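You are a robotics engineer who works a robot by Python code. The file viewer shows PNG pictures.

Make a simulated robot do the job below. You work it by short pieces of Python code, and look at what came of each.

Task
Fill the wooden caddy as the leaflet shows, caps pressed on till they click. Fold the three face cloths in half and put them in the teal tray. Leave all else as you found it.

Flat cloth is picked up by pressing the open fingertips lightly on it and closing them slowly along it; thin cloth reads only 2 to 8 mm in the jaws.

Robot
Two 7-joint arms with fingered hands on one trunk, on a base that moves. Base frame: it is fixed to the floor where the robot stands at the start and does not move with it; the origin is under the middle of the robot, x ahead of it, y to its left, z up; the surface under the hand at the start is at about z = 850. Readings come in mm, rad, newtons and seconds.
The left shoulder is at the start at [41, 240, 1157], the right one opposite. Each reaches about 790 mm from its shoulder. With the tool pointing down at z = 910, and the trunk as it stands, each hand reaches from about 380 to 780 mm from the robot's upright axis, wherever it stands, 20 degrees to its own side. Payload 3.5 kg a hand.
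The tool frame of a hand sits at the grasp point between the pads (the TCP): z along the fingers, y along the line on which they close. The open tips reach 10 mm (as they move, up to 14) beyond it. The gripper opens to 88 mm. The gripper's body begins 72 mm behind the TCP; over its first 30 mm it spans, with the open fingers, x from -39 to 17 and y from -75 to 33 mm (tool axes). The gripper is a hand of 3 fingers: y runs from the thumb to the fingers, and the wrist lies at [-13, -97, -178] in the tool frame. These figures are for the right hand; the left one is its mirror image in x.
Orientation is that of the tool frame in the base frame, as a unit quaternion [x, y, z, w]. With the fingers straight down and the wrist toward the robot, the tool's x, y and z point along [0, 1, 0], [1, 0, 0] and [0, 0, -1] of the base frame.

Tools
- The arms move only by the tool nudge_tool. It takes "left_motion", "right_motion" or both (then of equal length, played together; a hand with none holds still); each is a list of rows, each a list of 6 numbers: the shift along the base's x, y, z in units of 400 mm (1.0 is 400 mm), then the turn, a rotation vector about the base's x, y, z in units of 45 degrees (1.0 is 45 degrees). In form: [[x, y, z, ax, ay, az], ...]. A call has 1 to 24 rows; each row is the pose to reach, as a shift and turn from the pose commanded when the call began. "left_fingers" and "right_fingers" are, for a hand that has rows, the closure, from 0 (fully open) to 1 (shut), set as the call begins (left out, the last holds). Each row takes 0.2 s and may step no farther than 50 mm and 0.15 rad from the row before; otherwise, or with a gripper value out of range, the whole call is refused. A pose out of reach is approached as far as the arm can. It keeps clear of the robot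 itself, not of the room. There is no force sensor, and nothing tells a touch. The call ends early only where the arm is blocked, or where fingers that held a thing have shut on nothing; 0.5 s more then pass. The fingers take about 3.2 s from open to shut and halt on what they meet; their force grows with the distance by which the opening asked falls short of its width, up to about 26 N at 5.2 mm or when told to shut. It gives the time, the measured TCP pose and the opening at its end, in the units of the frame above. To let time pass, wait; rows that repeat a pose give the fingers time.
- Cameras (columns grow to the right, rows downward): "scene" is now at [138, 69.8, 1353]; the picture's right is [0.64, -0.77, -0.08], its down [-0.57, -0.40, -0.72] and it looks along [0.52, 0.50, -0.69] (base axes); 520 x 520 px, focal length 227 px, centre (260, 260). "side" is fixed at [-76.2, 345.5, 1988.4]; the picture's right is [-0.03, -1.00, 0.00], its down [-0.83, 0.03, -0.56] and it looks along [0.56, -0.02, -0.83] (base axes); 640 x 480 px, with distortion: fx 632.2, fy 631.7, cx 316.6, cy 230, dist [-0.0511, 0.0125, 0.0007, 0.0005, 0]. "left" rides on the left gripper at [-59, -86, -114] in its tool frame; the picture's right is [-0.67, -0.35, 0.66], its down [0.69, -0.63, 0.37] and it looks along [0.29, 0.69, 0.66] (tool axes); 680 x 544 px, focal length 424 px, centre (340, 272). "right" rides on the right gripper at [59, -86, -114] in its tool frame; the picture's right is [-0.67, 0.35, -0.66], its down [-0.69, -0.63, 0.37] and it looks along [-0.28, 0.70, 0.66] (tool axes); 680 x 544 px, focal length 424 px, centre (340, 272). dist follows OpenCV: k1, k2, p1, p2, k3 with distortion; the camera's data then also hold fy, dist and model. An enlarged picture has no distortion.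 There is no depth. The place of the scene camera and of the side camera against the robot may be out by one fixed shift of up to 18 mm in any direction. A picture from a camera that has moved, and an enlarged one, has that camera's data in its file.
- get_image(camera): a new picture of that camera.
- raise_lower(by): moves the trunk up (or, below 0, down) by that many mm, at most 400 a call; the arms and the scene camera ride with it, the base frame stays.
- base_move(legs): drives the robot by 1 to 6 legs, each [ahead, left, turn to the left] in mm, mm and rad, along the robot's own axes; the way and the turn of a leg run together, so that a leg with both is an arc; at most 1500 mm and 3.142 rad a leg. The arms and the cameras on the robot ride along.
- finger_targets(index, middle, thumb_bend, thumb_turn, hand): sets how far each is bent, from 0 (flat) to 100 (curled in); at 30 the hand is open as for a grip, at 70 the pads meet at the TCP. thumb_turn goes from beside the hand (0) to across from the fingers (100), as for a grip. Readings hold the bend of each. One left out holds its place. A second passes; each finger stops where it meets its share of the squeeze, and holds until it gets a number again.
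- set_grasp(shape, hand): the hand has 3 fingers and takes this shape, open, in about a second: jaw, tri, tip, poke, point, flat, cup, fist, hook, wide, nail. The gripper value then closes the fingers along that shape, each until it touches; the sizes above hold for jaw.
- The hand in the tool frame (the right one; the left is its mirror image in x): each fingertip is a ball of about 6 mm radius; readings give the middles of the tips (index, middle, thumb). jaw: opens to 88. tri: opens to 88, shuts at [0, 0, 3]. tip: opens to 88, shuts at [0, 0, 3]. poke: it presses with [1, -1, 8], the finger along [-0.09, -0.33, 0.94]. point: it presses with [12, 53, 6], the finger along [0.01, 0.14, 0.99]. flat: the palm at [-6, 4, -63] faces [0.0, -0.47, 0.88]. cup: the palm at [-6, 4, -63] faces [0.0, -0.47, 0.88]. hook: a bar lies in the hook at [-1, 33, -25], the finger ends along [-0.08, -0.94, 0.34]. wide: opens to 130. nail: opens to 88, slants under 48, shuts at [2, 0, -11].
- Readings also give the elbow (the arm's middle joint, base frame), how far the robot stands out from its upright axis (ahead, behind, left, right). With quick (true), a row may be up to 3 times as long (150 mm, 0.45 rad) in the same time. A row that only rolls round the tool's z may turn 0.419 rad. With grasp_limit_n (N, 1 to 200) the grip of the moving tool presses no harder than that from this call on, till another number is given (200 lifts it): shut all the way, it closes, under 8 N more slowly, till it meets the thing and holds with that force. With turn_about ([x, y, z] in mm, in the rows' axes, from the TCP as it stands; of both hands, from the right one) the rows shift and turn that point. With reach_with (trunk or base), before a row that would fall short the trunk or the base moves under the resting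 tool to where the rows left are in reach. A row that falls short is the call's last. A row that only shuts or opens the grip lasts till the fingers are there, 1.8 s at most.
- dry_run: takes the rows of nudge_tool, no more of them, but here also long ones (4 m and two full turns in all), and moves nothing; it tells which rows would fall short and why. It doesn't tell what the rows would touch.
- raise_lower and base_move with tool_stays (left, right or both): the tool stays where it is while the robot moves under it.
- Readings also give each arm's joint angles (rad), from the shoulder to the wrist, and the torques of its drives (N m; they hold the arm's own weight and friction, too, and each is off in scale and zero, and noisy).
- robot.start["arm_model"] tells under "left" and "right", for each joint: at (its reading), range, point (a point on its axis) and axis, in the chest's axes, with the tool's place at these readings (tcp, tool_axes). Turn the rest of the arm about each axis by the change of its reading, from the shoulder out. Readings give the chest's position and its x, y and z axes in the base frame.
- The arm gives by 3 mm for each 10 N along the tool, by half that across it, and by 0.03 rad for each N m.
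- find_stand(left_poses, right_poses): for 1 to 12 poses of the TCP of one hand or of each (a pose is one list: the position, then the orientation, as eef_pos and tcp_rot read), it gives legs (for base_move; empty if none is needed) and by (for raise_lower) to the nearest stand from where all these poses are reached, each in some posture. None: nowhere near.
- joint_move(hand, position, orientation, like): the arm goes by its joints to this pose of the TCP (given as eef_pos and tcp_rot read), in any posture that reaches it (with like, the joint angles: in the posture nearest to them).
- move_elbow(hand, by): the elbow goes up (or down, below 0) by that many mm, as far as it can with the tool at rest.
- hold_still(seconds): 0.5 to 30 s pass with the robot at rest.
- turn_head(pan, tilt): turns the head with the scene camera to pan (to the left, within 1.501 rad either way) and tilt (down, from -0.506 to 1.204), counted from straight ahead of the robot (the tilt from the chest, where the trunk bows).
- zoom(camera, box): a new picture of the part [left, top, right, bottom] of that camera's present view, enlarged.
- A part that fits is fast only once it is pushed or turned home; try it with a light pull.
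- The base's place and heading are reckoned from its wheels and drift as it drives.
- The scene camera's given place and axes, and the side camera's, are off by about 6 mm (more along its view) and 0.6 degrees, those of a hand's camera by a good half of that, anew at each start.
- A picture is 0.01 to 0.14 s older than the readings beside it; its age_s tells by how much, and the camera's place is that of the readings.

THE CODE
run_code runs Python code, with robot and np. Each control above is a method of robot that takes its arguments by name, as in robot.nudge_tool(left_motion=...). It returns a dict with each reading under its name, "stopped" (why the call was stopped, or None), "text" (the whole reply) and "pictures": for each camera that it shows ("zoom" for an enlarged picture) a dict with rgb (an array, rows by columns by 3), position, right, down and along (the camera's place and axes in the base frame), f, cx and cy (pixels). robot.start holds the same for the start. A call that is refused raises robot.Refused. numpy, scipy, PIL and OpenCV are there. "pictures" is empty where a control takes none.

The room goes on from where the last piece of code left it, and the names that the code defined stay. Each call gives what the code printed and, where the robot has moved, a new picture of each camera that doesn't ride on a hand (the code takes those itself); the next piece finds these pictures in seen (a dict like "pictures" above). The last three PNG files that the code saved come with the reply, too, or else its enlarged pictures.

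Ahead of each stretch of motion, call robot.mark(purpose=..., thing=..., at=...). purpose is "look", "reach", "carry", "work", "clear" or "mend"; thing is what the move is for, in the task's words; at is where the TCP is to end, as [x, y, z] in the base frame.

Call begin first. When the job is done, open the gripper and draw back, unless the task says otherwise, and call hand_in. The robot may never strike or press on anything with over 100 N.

Request:
begin()

```text
The code runs in /workdir/runs/start0.
time_s: 0.0
left_eef_pos: [358.4, 431.3, 979.1]
left_tcp_rot: [0.708, 0.706, -0.001, 0.001]
left_gripper_width: 87.7
left_shape: jaw
left_bend: [30.0, 30.0, 30.0, 97.0]
left_fingertips: [[-4.6, 49.1, 2.1], [9.2, 50.4, 3.3], [0.1, -50.1, 1.2]]
left_joint angles: [-0.394, 1.272, 0.644, 2.281, 1.627, -1.449, 0.859]
left_joint torques: [1.29, 7.31, 5.19, 0.71, -0.22, 0.36, -0.07]
left_elbow: [-6.0, 532.0, 1094.0]
right_eef_pos: [483.5, 43.1, 1021.3]
right_tcp_rot: [0.707, 0.707, -0.001, -0.001]
right_gripper_width: 87.7
right_shape: jaw
right_bend: [30.0, 30.0, 30.0, 97.0]
right_fingertips: [[5.3, 48.7, 1.4], [-9.2, 49.9, 3.2], [-0.4, -50.6, 1.1]]
right_joint angles: [2.018, 0.574, -1.606, 1.806, -2.386, 1.562, -1.843]
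right_joint torques: [13.83, 4.25, 4.91, -2.05, -0.3, -0.06, -0.05]
right_elbow: [354.0, -246.0, 1282.0]
trunk travel left (down, up): [-235.0, 219.0]
robot x, y, heading: [-2.8, 0.8, -0.004]
stands out: [550.0, 230.0, 600.0, 310.0]
chest position: [11.3, 2.0, 1158.6]
chest axes: [[0.9915, -0.0002, -0.1301], [0.0, 1.0, -0.0017], [0.1301, 0.0017, 0.9915]]
head pan, tilt: [0.698, 0.667]
at 0 s; pictures: scene, side
```

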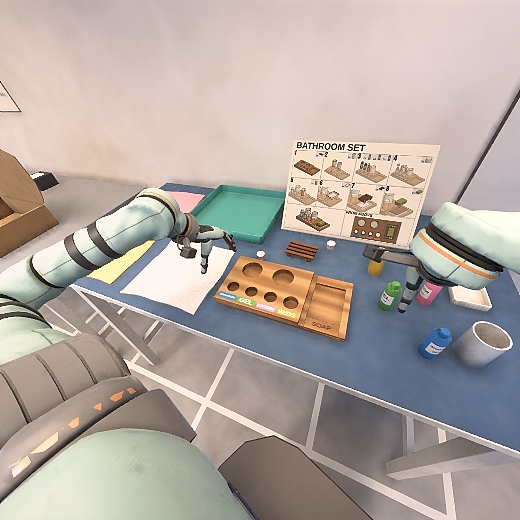

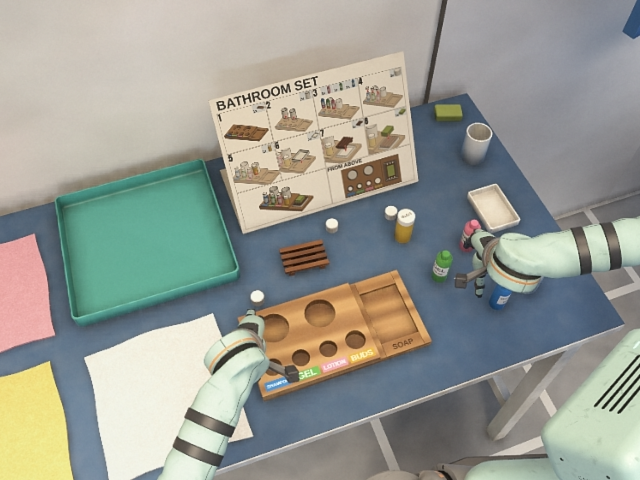

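```python
from PIL import Image
import json
print(robot.start.keys())
print(robot.start['arm_model'])
for k,v in robot.start['pictures'].items():
    print(k,{a:b for a,b in v.items() if a!='rgb'})
r=robot.zoom(camera='side',box=[205,45,425,240]); Image.fromarray(r['pictures']['zoom']['rgb']).save('a.png')
print(r['text'])
r=robot.zoom(camera='scene',box=[275,125,445,260]); Image.fromarray(r['pictures']['zoom']['rgb']).save('b.png')
print(r['text'])
```

```text
dict_keys(['stopped', 'text', 'time_s', 'left_eef_pos', 'left_tcp_rot', 'left_gripper_width', 'left_shape', 'left_bend', 'left_fingertips', 'left_joint angles', 'left_joint torques', 'left_elbow', 'right_eef_pos', 'right_tcp_rot', 'right_gripper_width', 'right_shape', 'right_bend', 'right_fingertips', 'right_joint angles', 'right_joint torques', 'right_elbow', 'trunk travel left (down, up)', 'robot x, y, heading', 'stands out', 'chest position', 'chest axes', 'head pan, tilt', 'pictures', 'arm_model'])
{'left': {'at': [-0.39444, 1.27304, 0.64472, 2.28132, 1.62665, -1.44775, 0.85957], 'range': [[-1.15192, 2.96706], [-0.40143, 2.56563], [-2.56563, 2.56563], [0.03491, 2.51327], [-2.86234, 2.86234], [-2.86234, 2.86234], [-3.00197, 3.00197]], 'point': [[37.2, 171.0, 1.2], [29.5, 237.9, 2.8], [10.0, 323.2, -19.9], [-8.7, 530.1, -65.6], [81.3, 519.0, -34.3], [245.5, 440.4, 33.9], [284.1, 440.4, -5.3]], 'axis': [[0.0009, -0.9548, -0.2972], [0.924, 0.1144, -0.3649], [0.2159, -0.9436, 0.2509], [0.3031, -0.1795, -0.9359], [-0.8444, 0.4046, -0.351], [-0.8189, -0.5642, -0.1053], [-0.7018, -0.0009, 0.7124]], 'slides': [False, False, False, False, False, False, False], 'tcp': [364.9, 427.9, -129.6], 'tool_axes': [[0.001, 1.0, 0.0023], [0.9913, -0.0013, 0.1317], [0.1317, 0.0022, -0.9913]]}, 'right': {'at': [2.0183, 0.57491, -1.60605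, 1.80694, -2.38499, 1.56207, -1.84254], 'range': [[-1.15192, 2.96706], [-0.40143, 2.56563], [-2.56563, 2.56563], [0.03491, 2.51327], [-2.86234, 2.86234], [-2.86234, 2.86234], [-3.00197, 3.00197]], 'point': [[37.3, -175.0, 0.6], [55.2, -234.0, 27.8], [133.5, -246.4, 71.2], [323.6, -248.0, 166.6], [354.3, -158.5, 150.6], [364.1, 26.3, 91.0], [402.7, 26.4, 51.8]], 'axis': [[-0.0005, -0.9558, 0.2939], [0.4348, -0.2648, -0.8607], [0.8666, -0.137, 0.4799], [-0.4259, 0.2983, 0.8542], [0.0501, 0.9504, -0.3069], [-0.2437, 0.2353, -0.9409], [0.7016, 0.0029, -0.7126]], 'slides': [False, False, False, False, False, False, False], 'tcp': [483.5, 39.6, -72.6], 'tool_axes': [[-0.0009, 1.0, 0.0032], [0.9913, 0.0005, 0.1314], [0.1314, 0.0033, -0.9913]]}}
scene {'position': array([ 138. ,   69.8, 1353. ]), 'right': array([ 0.6374, -0.7661, -0.0823]), 'down': array([-0.5721, -0.399 , -0.7166]), 'along': array([ 0.5162,  0.5039, -0.6926]), 'f': 227.4, 'cx': 260.0, 'cy': 260.0, 'age_s': 0.037}
right {'position': array([ 398.1,  101.6, 1136. ]), 'right': array([ 0.3495, -0.6695,  0.6553]), 'down': array([-0.6295, -0.6859, -0.3651]), 'along': array([ 0.694 , -0.2849, -0.6613]), 'f': 423.9, 'cx': 340.0, 'cy': 272.0, 'age_s': 0.032}
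left {'position': array([ 273.7,  373.2, 1092.4]), 'right': array([-0.3498, -0.6704, -0.6545]), 'down': array([-0.6288,  0.6858, -0.3664]), 'along': array([ 0.6945,  0.2834, -0.6614]), 'f': 423.9, 'cx': 340.0, 'cy': 272.0, 'age_s': 0.034}
side {'position': array([ -76.2,  345.5, 1988.4]), 'right': array([-0.0329, -0.9995,  0.    ]), 'down': array([-0.827 ,  0.0272, -0.5615]), 'along': array([ 0.5612, -0.0185, -0.8275]), 'f': 632.2, 'cx': 316.6, 'cy': 230.0, 'fy': 631.7, 'dist': array([-0.0511,  0.0125,  0.0007,  0.0005,  0.    ]), 'model': 'radial', 'age_s': 0.021}
2.44 times; it has an f, cx and cy of its own
3.06 times; it has an f, cx and cy of its own
at 0 s; pictures: a.png, b.png
```

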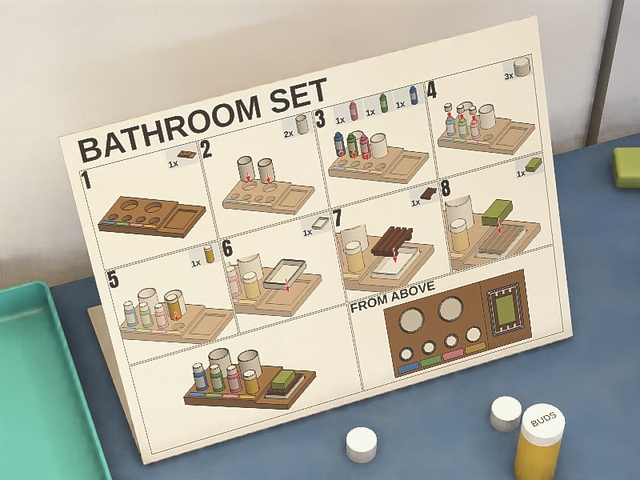

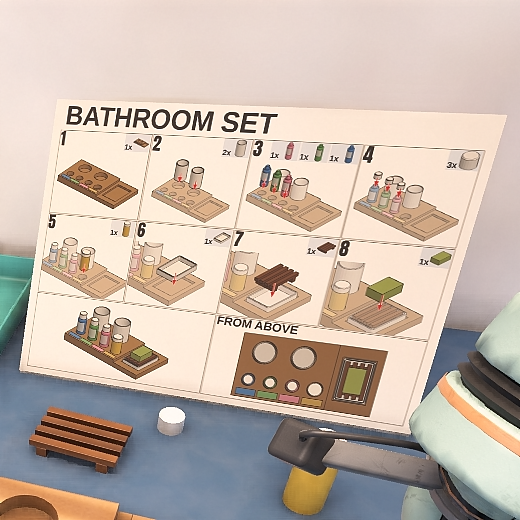

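```python
def zs(cam,box,name=None):
    r=robot.zoom(camera=cam,box=box); p=r['pictures']['zoom']
    if name: Image.fromarray(p['rgb']).save(name)
    return p
zs('side',[215,70,325,152],'a.png')
zs('side',[305,55,415,137],'b.png')
zs('side',[305,115,415,197],'c.png')
```

```text
at 0 s; pictures: a.png, b.png, c.png
```

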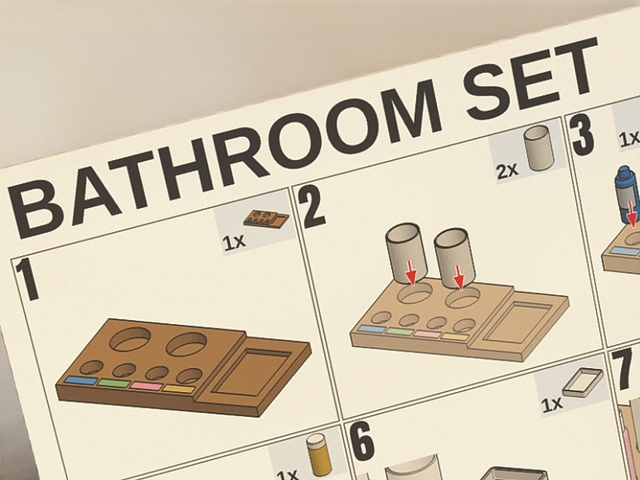

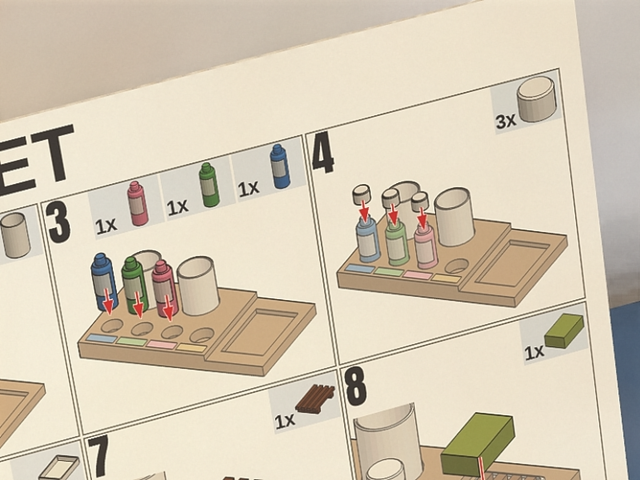

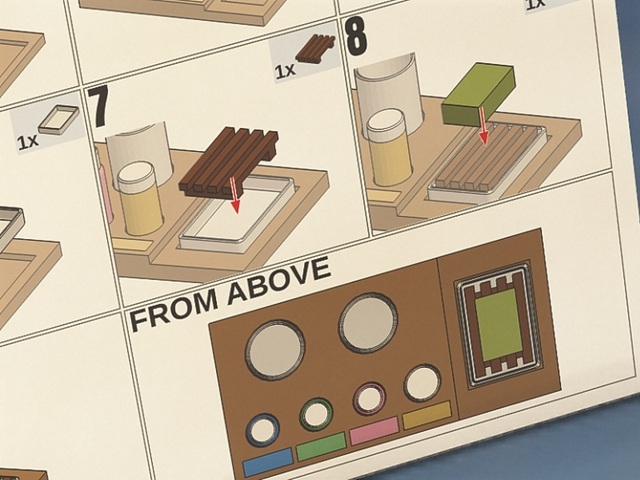

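```python
zs('side',[220,135,330,217],'a.png')
zs('side',[370,80,590,320],'b.png')
zs('side',[220,250,450,420],'c.png')
```

```text
at 0 s; pictures: a.png, b.png, c.png
```

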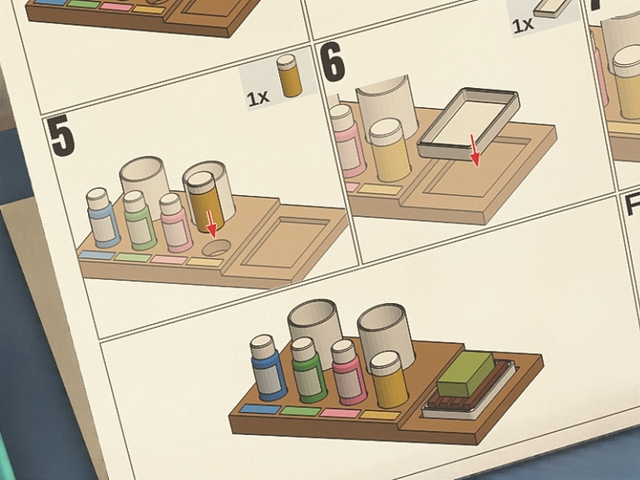

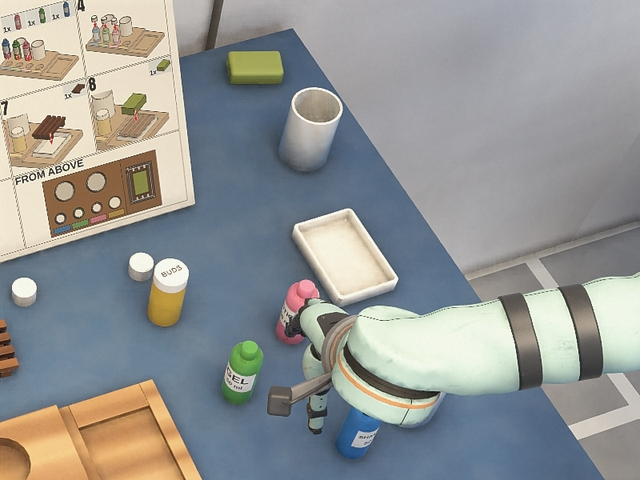

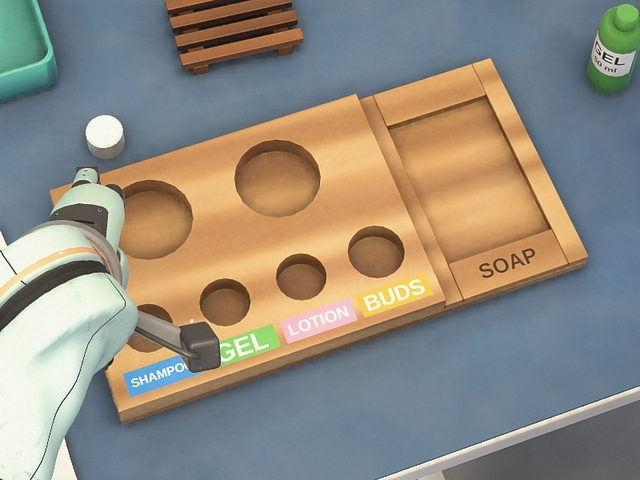

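```python
import cv2
from scipy.spatial.transform import Rotation as Rot
np.set_printoptions(precision=1,suppress=True)
def gi(cam,name=None):
    p=robot.get_image(camera=cam)['pictures'][cam]
    if name: Image.fromarray(p['rgb']).save(name)
    return p
def ray(p,u,v):
    fy=p.get('fy',p['f'])
    if 'dist' in p and p['dist'] is not None:
        K=np.array([[p['f'],0,p['cx']],[0,fy,p['cy']],[0,0,1.]])
        x,y=cv2.undistortPoints(np.array([[[u,v]]],float),K,np.array(p['dist'],float))[0,0]
    else:
        x=(u-p['cx'])/p['f']; y=(v-p['cy'])/fy
    d=x*np.array(p['right'])+y*np.array(p['down'])+np.array(p['along'])
    return np.array(p['position'],float),d/np.linalg.norm(d)
def onz(p,u,v,z):
    o,d=ray(p,u,v); return o+d*(z-o[2])/d[2]
def proj(p,X):
    X=np.atleast_2d(np.array(X,float))-np.array(p['position'])
    c=np.stack([X@p['right'],X@p['down'],X@p['along']],1)
    x=c[:,0]/c[:,2]; y=c[:,1]/c[:,2]
    if 'dist' in p and p['dist'] is not None:
        k1,k2,p1,p2,k3=p['dist']; r2=x*x+y*y; s=1+k1*r2+k2*r2*r2+k3*r2**3
        x,y=x*s+2*p1*x*y+p2*(r2+2*x*x), y*s+p1*(r2+2*y*y)+2*p2*x*y
    return np.stack([x*p['f']+p['cx'],y*p.get('fy',p['f'])+p['cy']],1)
def tri(*obs):
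    A=np.zeros((3,3));b=np.zeros(3);rs=[]
    for p,u,v in obs:
        o,d=ray(p,u,v);M=np.eye(3)-np.outer(d,d);A+=M;b+=M@o;rs.append((o,M))
    X=np.linalg.solve(A,b)
    return X,[round(float(np.linalg.norm(M@(X-o))),1) for o,M in rs]
L0=gi('left','a.png');R0=gi('right','b.png');S0=gi('side');C0=gi('scene')
Image.fromarray(C0['rgb']).resize((1040,1040),Image.LANCZOS).save('c.png')
```

```text
at 0 s; pictures: a.png, b.png, c.png
```

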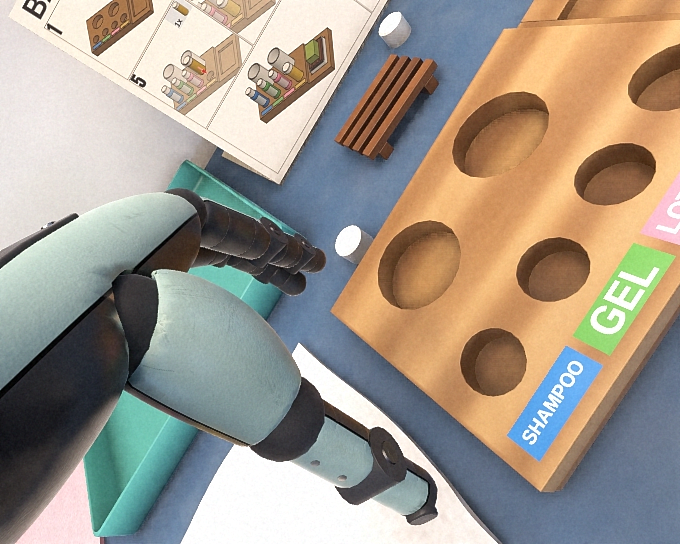

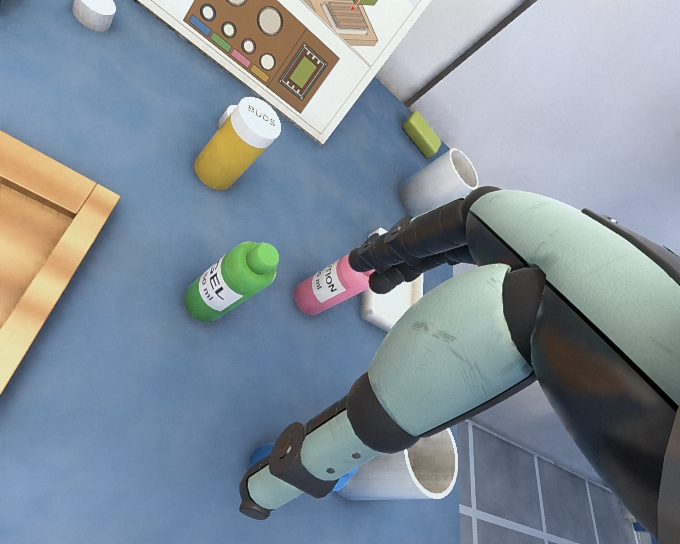

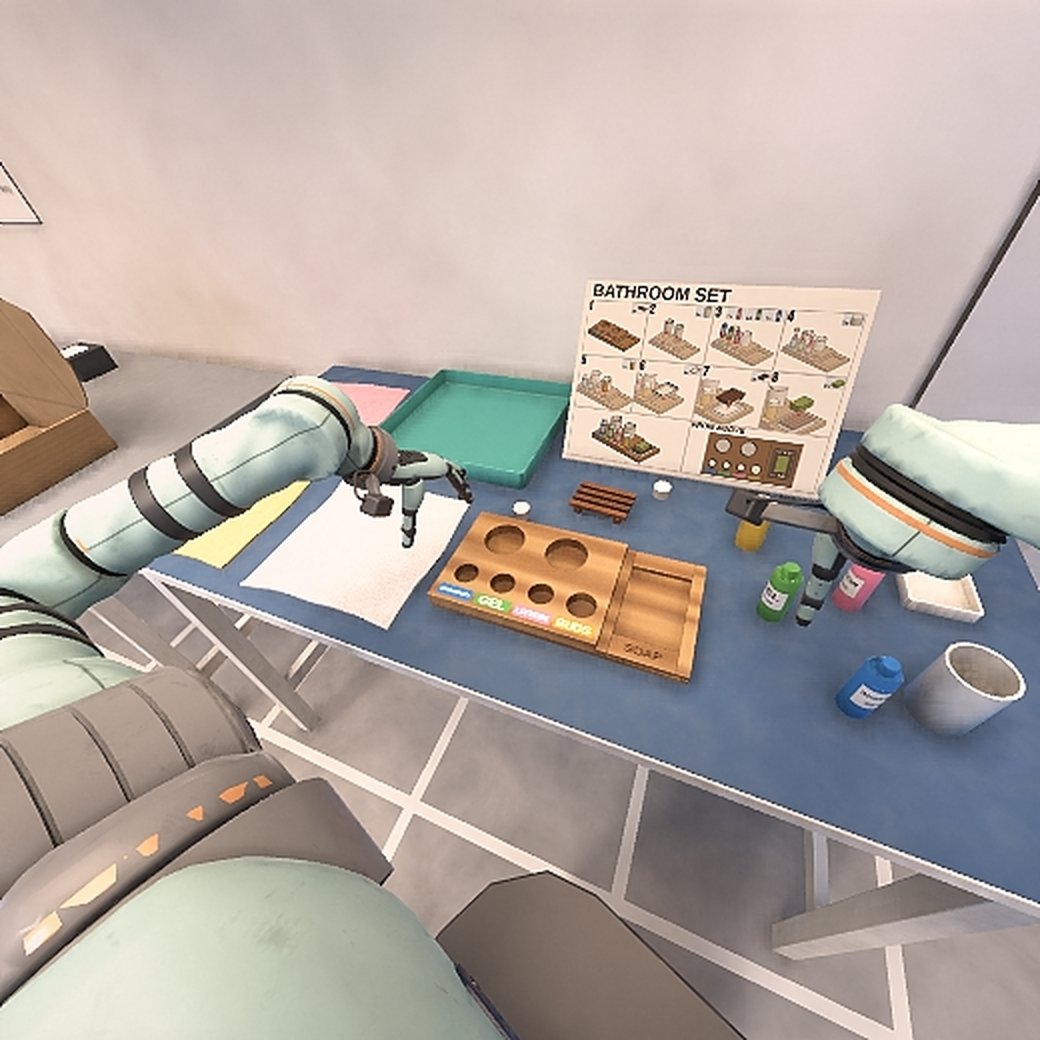

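```python
from PIL import ImageDraw
def ortho(p,z,x0,x1,y0,y1,s=1.0,grid=50,name=None):
    # picture: up=+x, left=+y
    H=int((x1-x0)*s);W=int((y1-y0)*s)
    xs=x1-(np.arange(H)+.5)/s; ys=y1-(np.arange(W)+.5)/s
    X,Y=np.meshgrid(xs,ys,indexing='ij')
    P=np.stack([X.ravel(),Y.ravel(),np.full(X.size,z)],1)
    uv=proj(p,P)-0.5
    bad=((P-p['position'])@p['along'])<=0
    uv[bad]=-10
    uv=uv.reshape(H,W,2).astype(np.float32)
    im=cv2.remap(p['rgb'],uv[...,0],uv[...,1],cv2.INTER_CUBIC)
    I=Image.fromarray(im);d=ImageDraw.Draw(I,'RGBA')
    if grid:
        for x in np.arange(np.ceil(x0/grid)*grid,x1,grid):
            d.line([(0,(x1-x)*s),(W,(x1-x)*s)],fill=(255,0,0,80));d.text((2,(x1-x)*s),str(int(x)),fill=(255,255,0))
        for y in np.arange(np.ceil(y0/grid)*grid,y1,grid):
            d.line([((y1-y)*s,0),((y1-y)*s,H)],fill=(255,0,0,80));d.text(((y1-y)*s+2,2),str(int(y)),fill=(255,255,0))
    if name: I.save(name)
    return I
ortho(S0,850,100,1050,-250,1100,1.0,100,'a.png')
ortho(C0,850,100,1050,-250,1100,1.0,100,'b.png')
```

```text
at 0 s; pictures: a.png, b.png
```

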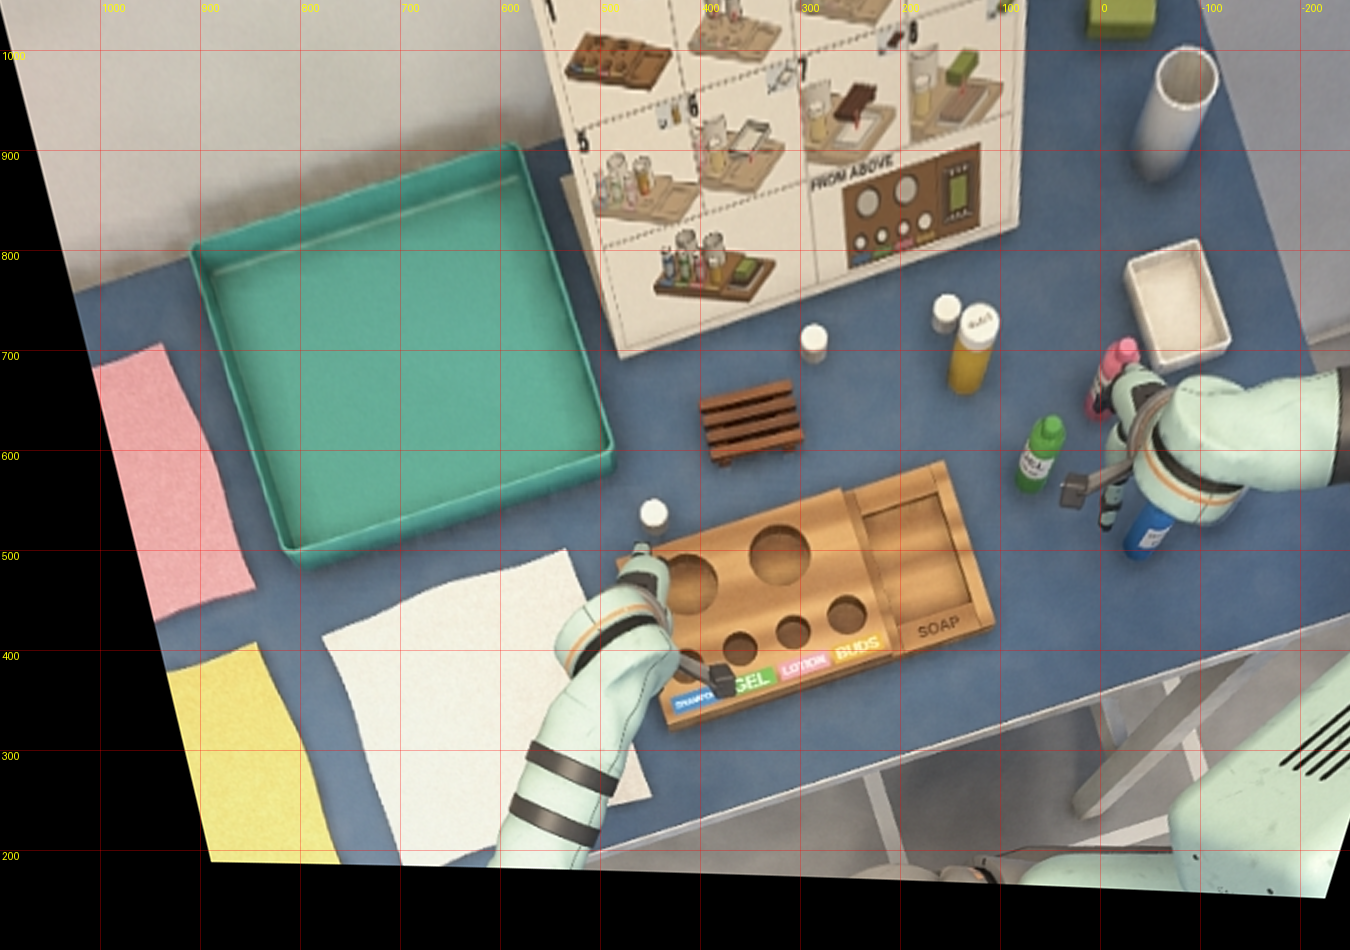

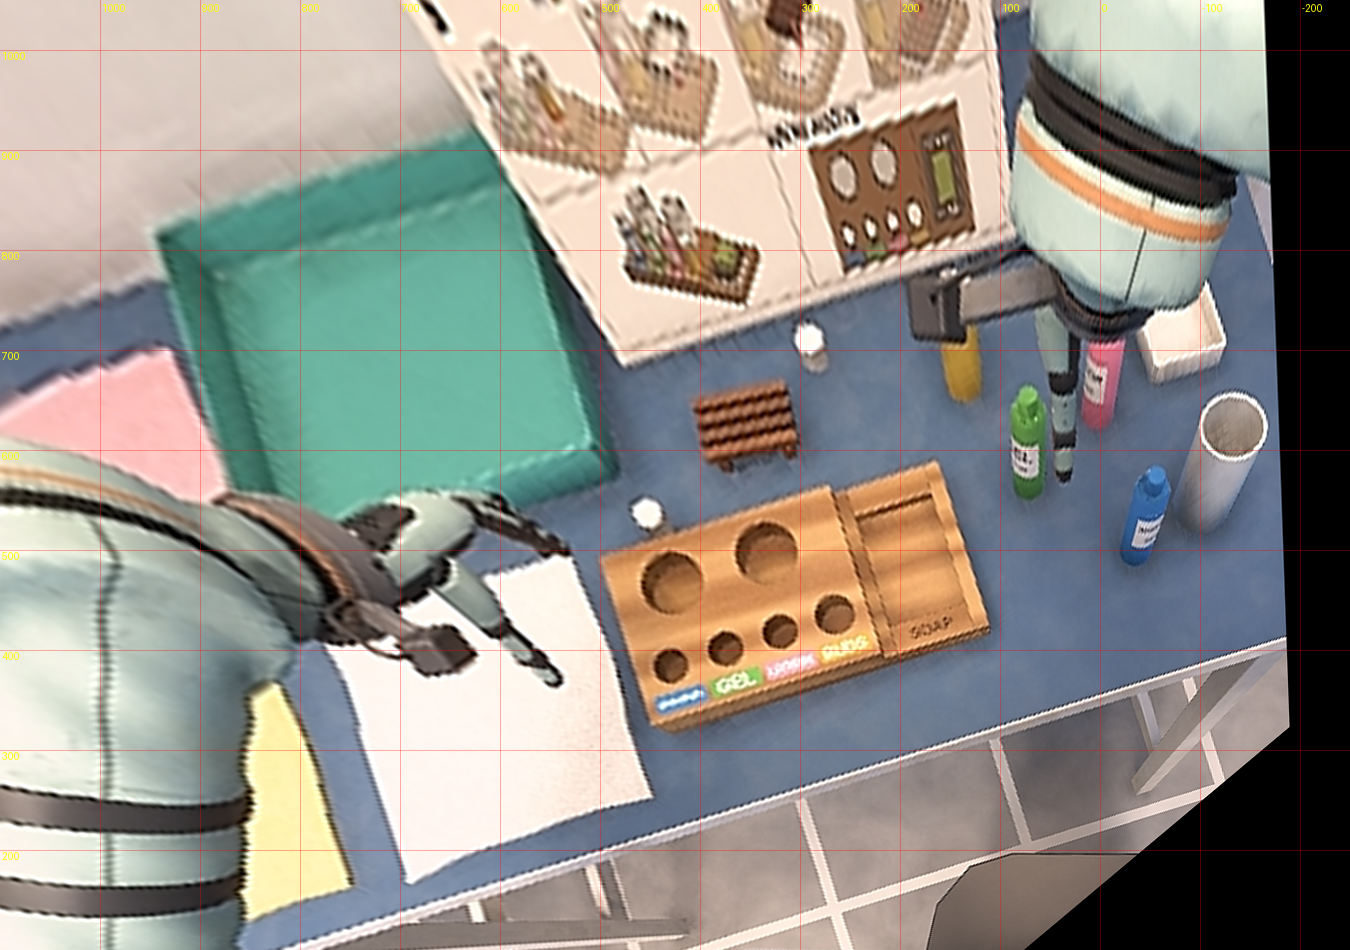

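```python
import time
t=time.time();p=zs('side',[220,250,327,330]);print(time.time()-t,{a:b for a,b in p.items() if a!='rgb'},p['rgb'].shape)
t=time.time();p=zs('left',[220,250,327,330]);print(time.time()-t,{a:b for a,b in p.items() if a!='rgb'},p['rgb'].shape)
def Rdown(yaw,pitch=0):
    # yaw in deg about base z; pitch>0 tilts the fingers forward (along tool y)
    R0_=np.array([[0,1,0],[1,0,0],[0,0,-1.]])
    return Rot.from_euler('z',yaw,degrees=True)*Rot.from_euler('y',-pitch,degrees=True)*Rot.from_matrix(R0_)
def pose(p,R): return [float(a) for a in p]+[float(a) for a in R.as_quat()]
for nm,ps in [('soap',[pose([1020,-18,865],Rdown(0))]),('soap tilt',[pose([1020,-18,865],Rdown(0,30))]),('cupB',[pose([895,-58,920],Rdown(0))]),
  ('all',[pose([1020,-18,865],Rdown(0)),pose([895,-58,920],Rdown(0)),pose([450,410,950],Rdown(40)),pose([500,180,900],Rdown(18))])]:
    r=robot.find_stand(right_poses=ps);print(nm,r['text'])
```

```text
0.5207583904266357 {'position': array([ -76.2,  345.5, 1988.4]), 'right': array([-0., -1.,  0.]), 'down': array([-0.8,  0. , -0.6]), 'along': array([ 0.6, -0. , -0.8]), 'f': 3774.0, 'cx': 577.8, 'cy': -119.1, 'age_s': 0.021} (480, 640, 3)
0.5751051902770996 {'position': array([ 273.7,  373.2, 1092.4]), 'right': array([-0.3, -0.7, -0.7]), 'down': array([-0.6,  0.7, -0.4]), 'along': array([ 0.7,  0.3, -0.7]), 'f': 2694.1, 'cx': 762.6, 'cy': 157.6, 'age_s': 0.034} (544, 680, 3)
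soap legs: [[225.0, 75.0, 0.0], [0.0, 0.0, 0.524]]
by: -100.0
soap tilt legs: [[225.0, 75.0, 0.0], [0.0, 0.0, 0.262]]
by: -100.0
cupB legs: [[225.0, 75.0, 0.0]]
by: -100.0
all legs: [[225.0, -75.0, 0.0], [0.0, 0.0, 1.047]]
by: -100.0
at 0 s; pictures: scene, side, 014_zoom.png, 015_zoom.png
```

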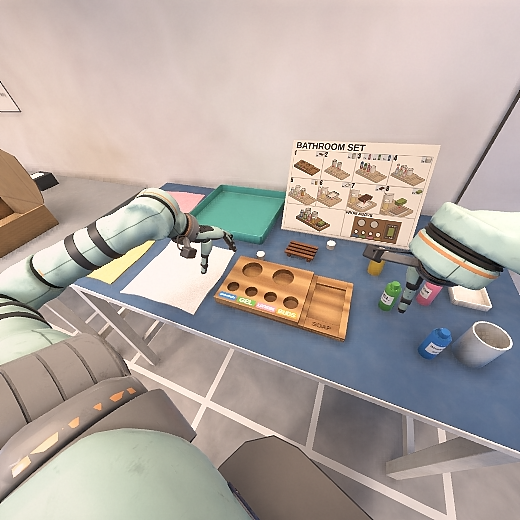

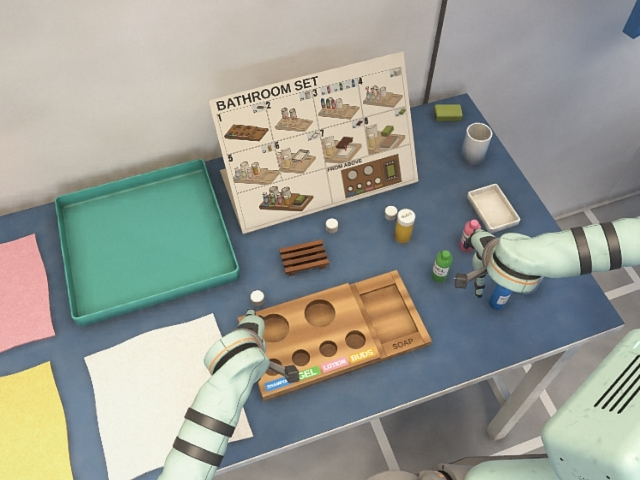

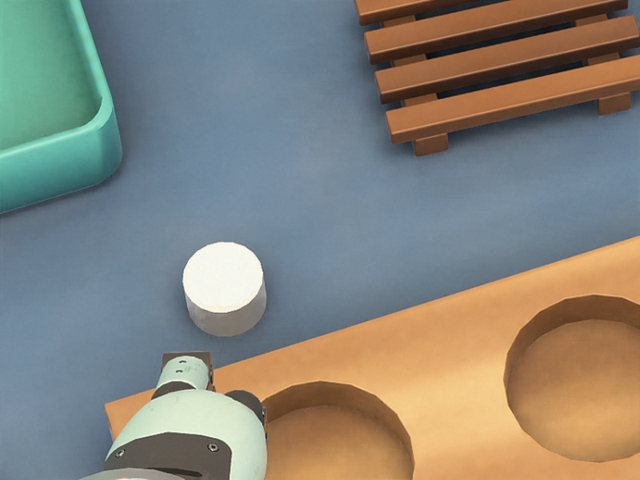

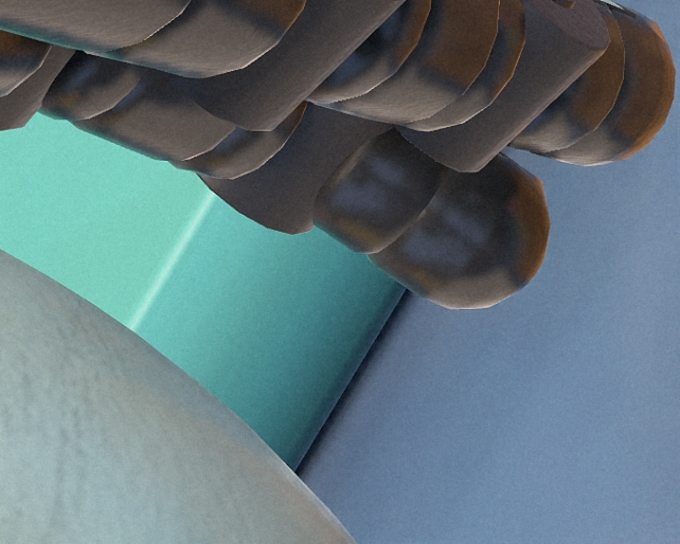

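```python
SZ={'side':(640,480,632.2,316.6,230.),'scene':(520,520,227.4,260.,260.),'left':(680,544,423.9,340.,272.),'right':(680,544,423.9,340.,272.)}
def mosaic(cam,box=None,k=4):
    W,H,f,cx,cy=SZ[cam]
    if box is None: box=[0,0,W,H]
    tw,th=W/k,H/k
    bw,bh=box[2]-box[0],box[3]-box[1]
    nx=max(1,int(np.ceil((bw-4)/(tw-4))));ny=max(1,int(np.ceil((bh-4)/(th-4))))
    OW,OH=int(bw*k),int(bh*k)
    out=np.zeros((OH,OW,3),np.uint8);F=f*k;CX=(cx-box[0])*k;CY=(cy-box[1])*k
    for l in np.linspace(box[0],max(box[0],box[2]-tw),nx):
        for t in np.linspace(box[1],max(box[1],box[3]-th),ny):
            l=min(l,W-tw);t=min(t,H-th)
            p=robot.zoom(camera=cam,box=[float(l),float(t),float(l+tw),float(t+th)])['pictures']['zoom']
            s=F/p['f']
            M=np.array([[s,0,CX-s*p['cx']+0.5*s-0.5],[0,s,CY-s*p['cy']+0.5*s-0.5]])
            w=cv2.warpAffine(p['rgb'],M,(OW,OH),flags=cv2.INTER_LINEAR,borderMode=cv2.BORDER_REPLICATE)
            m=cv2.warpAffine(np.ones(p['rgb'].shape[:2],np.uint8),M,(OW,OH),flags=cv2.INTER_NEAREST)>0
            out[m]=w[m]
    q={a:p[a] for a in('position','right','down','along')};q.update(rgb=out,f=F,cx=CX,cy=CY,cam=cam)
    return q
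t=time.time()
MS0=mosaic('side',None,5);MC0=mosaic('scene',[60,130,520,400],6);ML0=mosaic('left',None,3);MR0=mosaic('right',None,3)
print(time.time()-t)
def view(p,box,name,s=None,pts=None,grid=None,lines=None):
    l,t,r,b=[int(a) for a in box]
    if s is None: s=min(1100/(r-l),900/(b-t))
    I=Image.fromarray(p['rgb']).crop((l,t,r,b)).resize((int((r-l)*s),int((b-t)*s)),Image.BICUBIC);d=ImageDraw.Draw(I,'RGBA')
    if grid:
        for x in range(-(-l//grid)*grid,r,grid): d.line([((x-l)*s,0),((x-l)*s,8)],fill=(255,0,0));d.text(((x-l)*s+2,8),str(x),fill=(255,0,0))
        for y in range(-(-t//grid)*grid,b,grid): d.line([(0,(y-t)*s),(8,(y-t)*s)],fill=(255,0,0));d.text((10,(y-t)*s-5),str(y),fill=(255,0,0))
    if pts is not None:
        for u,v in np.atleast_2d(pts):
            x,y=(u-l)*s,(v-t)*s;d.ellipse([x-1.2,y-1.2,x+1.2,y+1.2],fill=(255,0,0))
    if lines:
        for ln in lines: d.line([((u-l)*s,(v-t)*s) for u,v in ln],fill=(255,0,0,200))
    if name: I.save(name)
    return I
for p in (MS0,MC0,ML0,MR0): print(p['rgb'].shape)
view(MS0,[1100,1100,2300,2050],'a.png',s=1)
view(MC0,[850,600,1850,1320],'b.png',s=1)
view(ML0,[900,0,2040,1632],'c.png',s=0.7)
```

```text
49.91945266723633
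(2400, 3200, 3)
(1620, 2760, 3)
(1632, 2040, 3)
(1632, 2040, 3)
at 0 s; pictures: a.png, b.png, c.png
```

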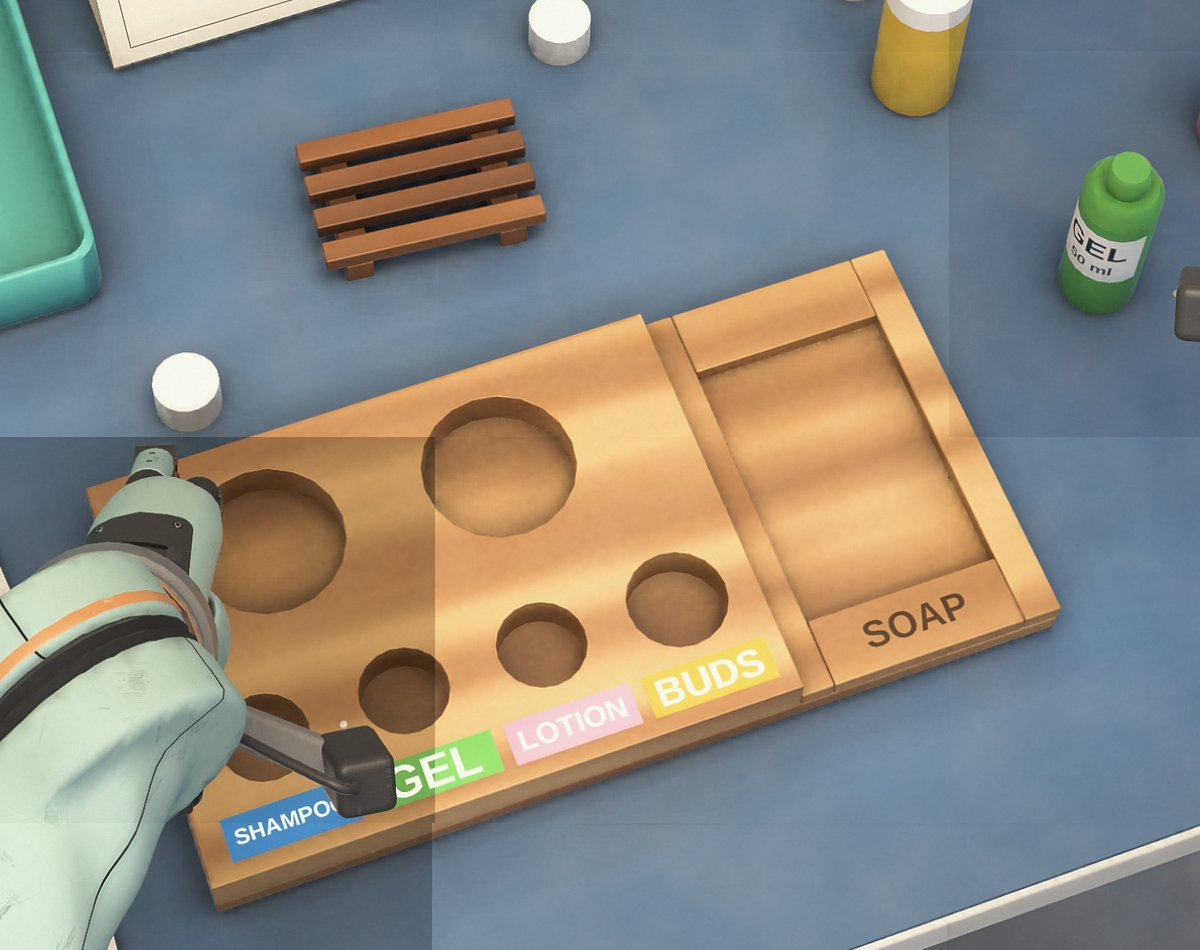

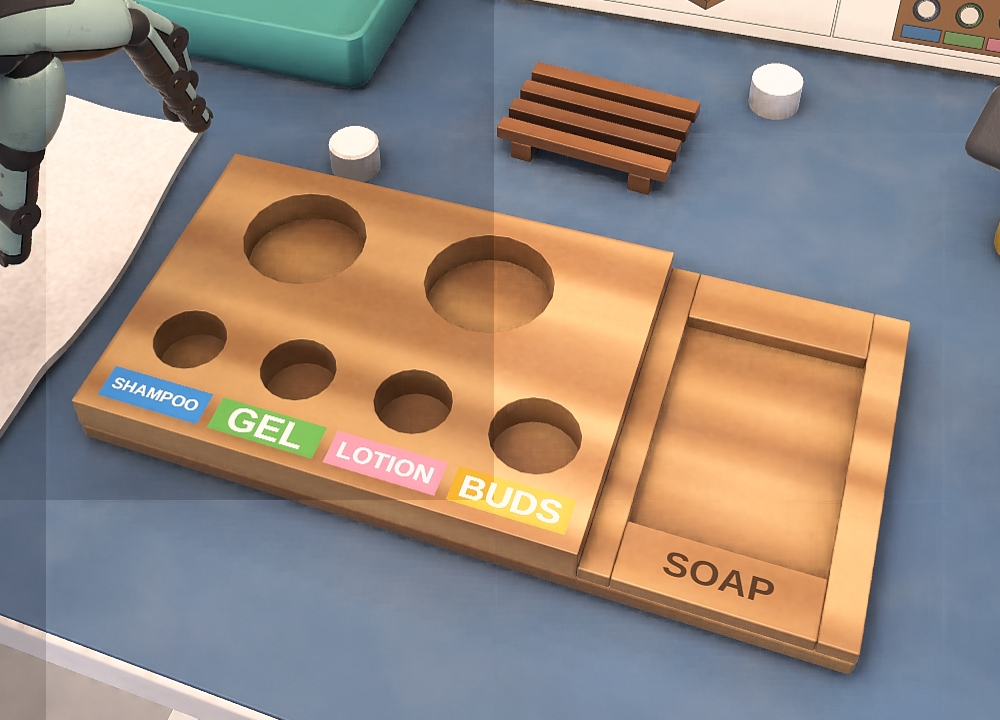

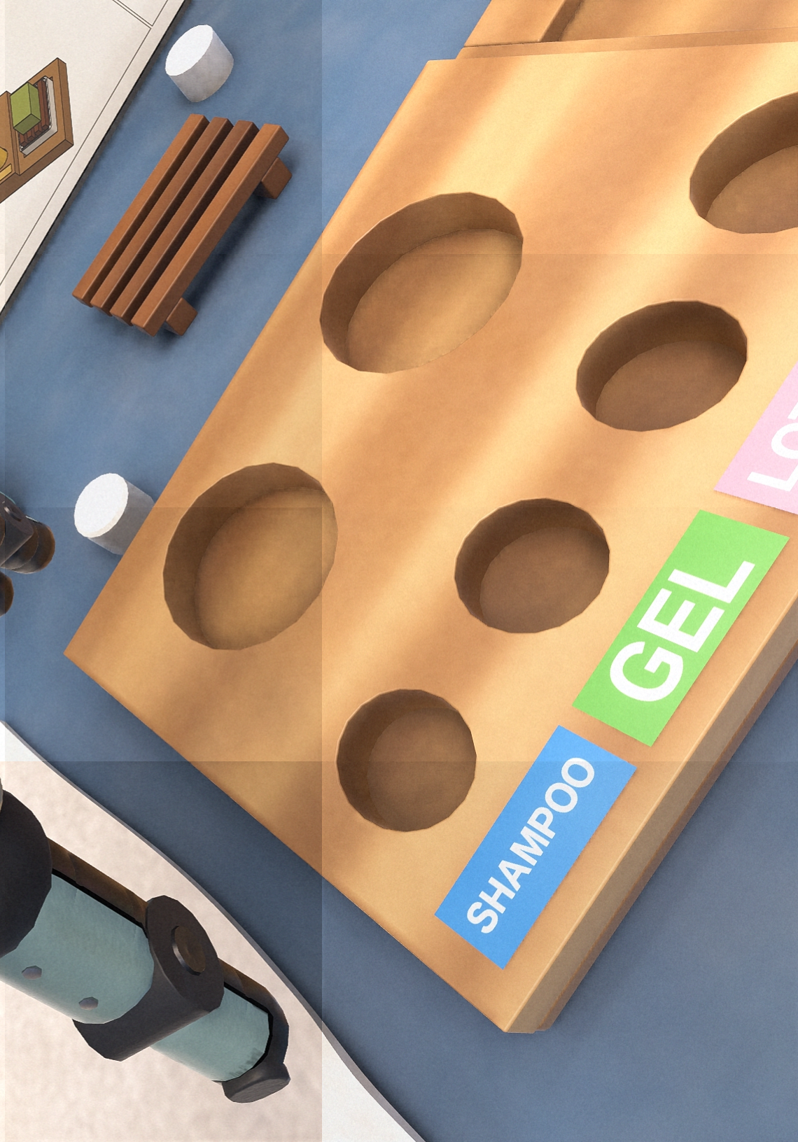

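```python
view(MS0,[1850,400,2850,1600],'a.png',s=1)
view(MC0,[1700,500,2760,1500],'b.png',s=1)
view(MR0,[0,0,1500,1632],'c.png',s=0.7)
```

```text
at 0 s; pictures: a.png, b.png, c.png
```

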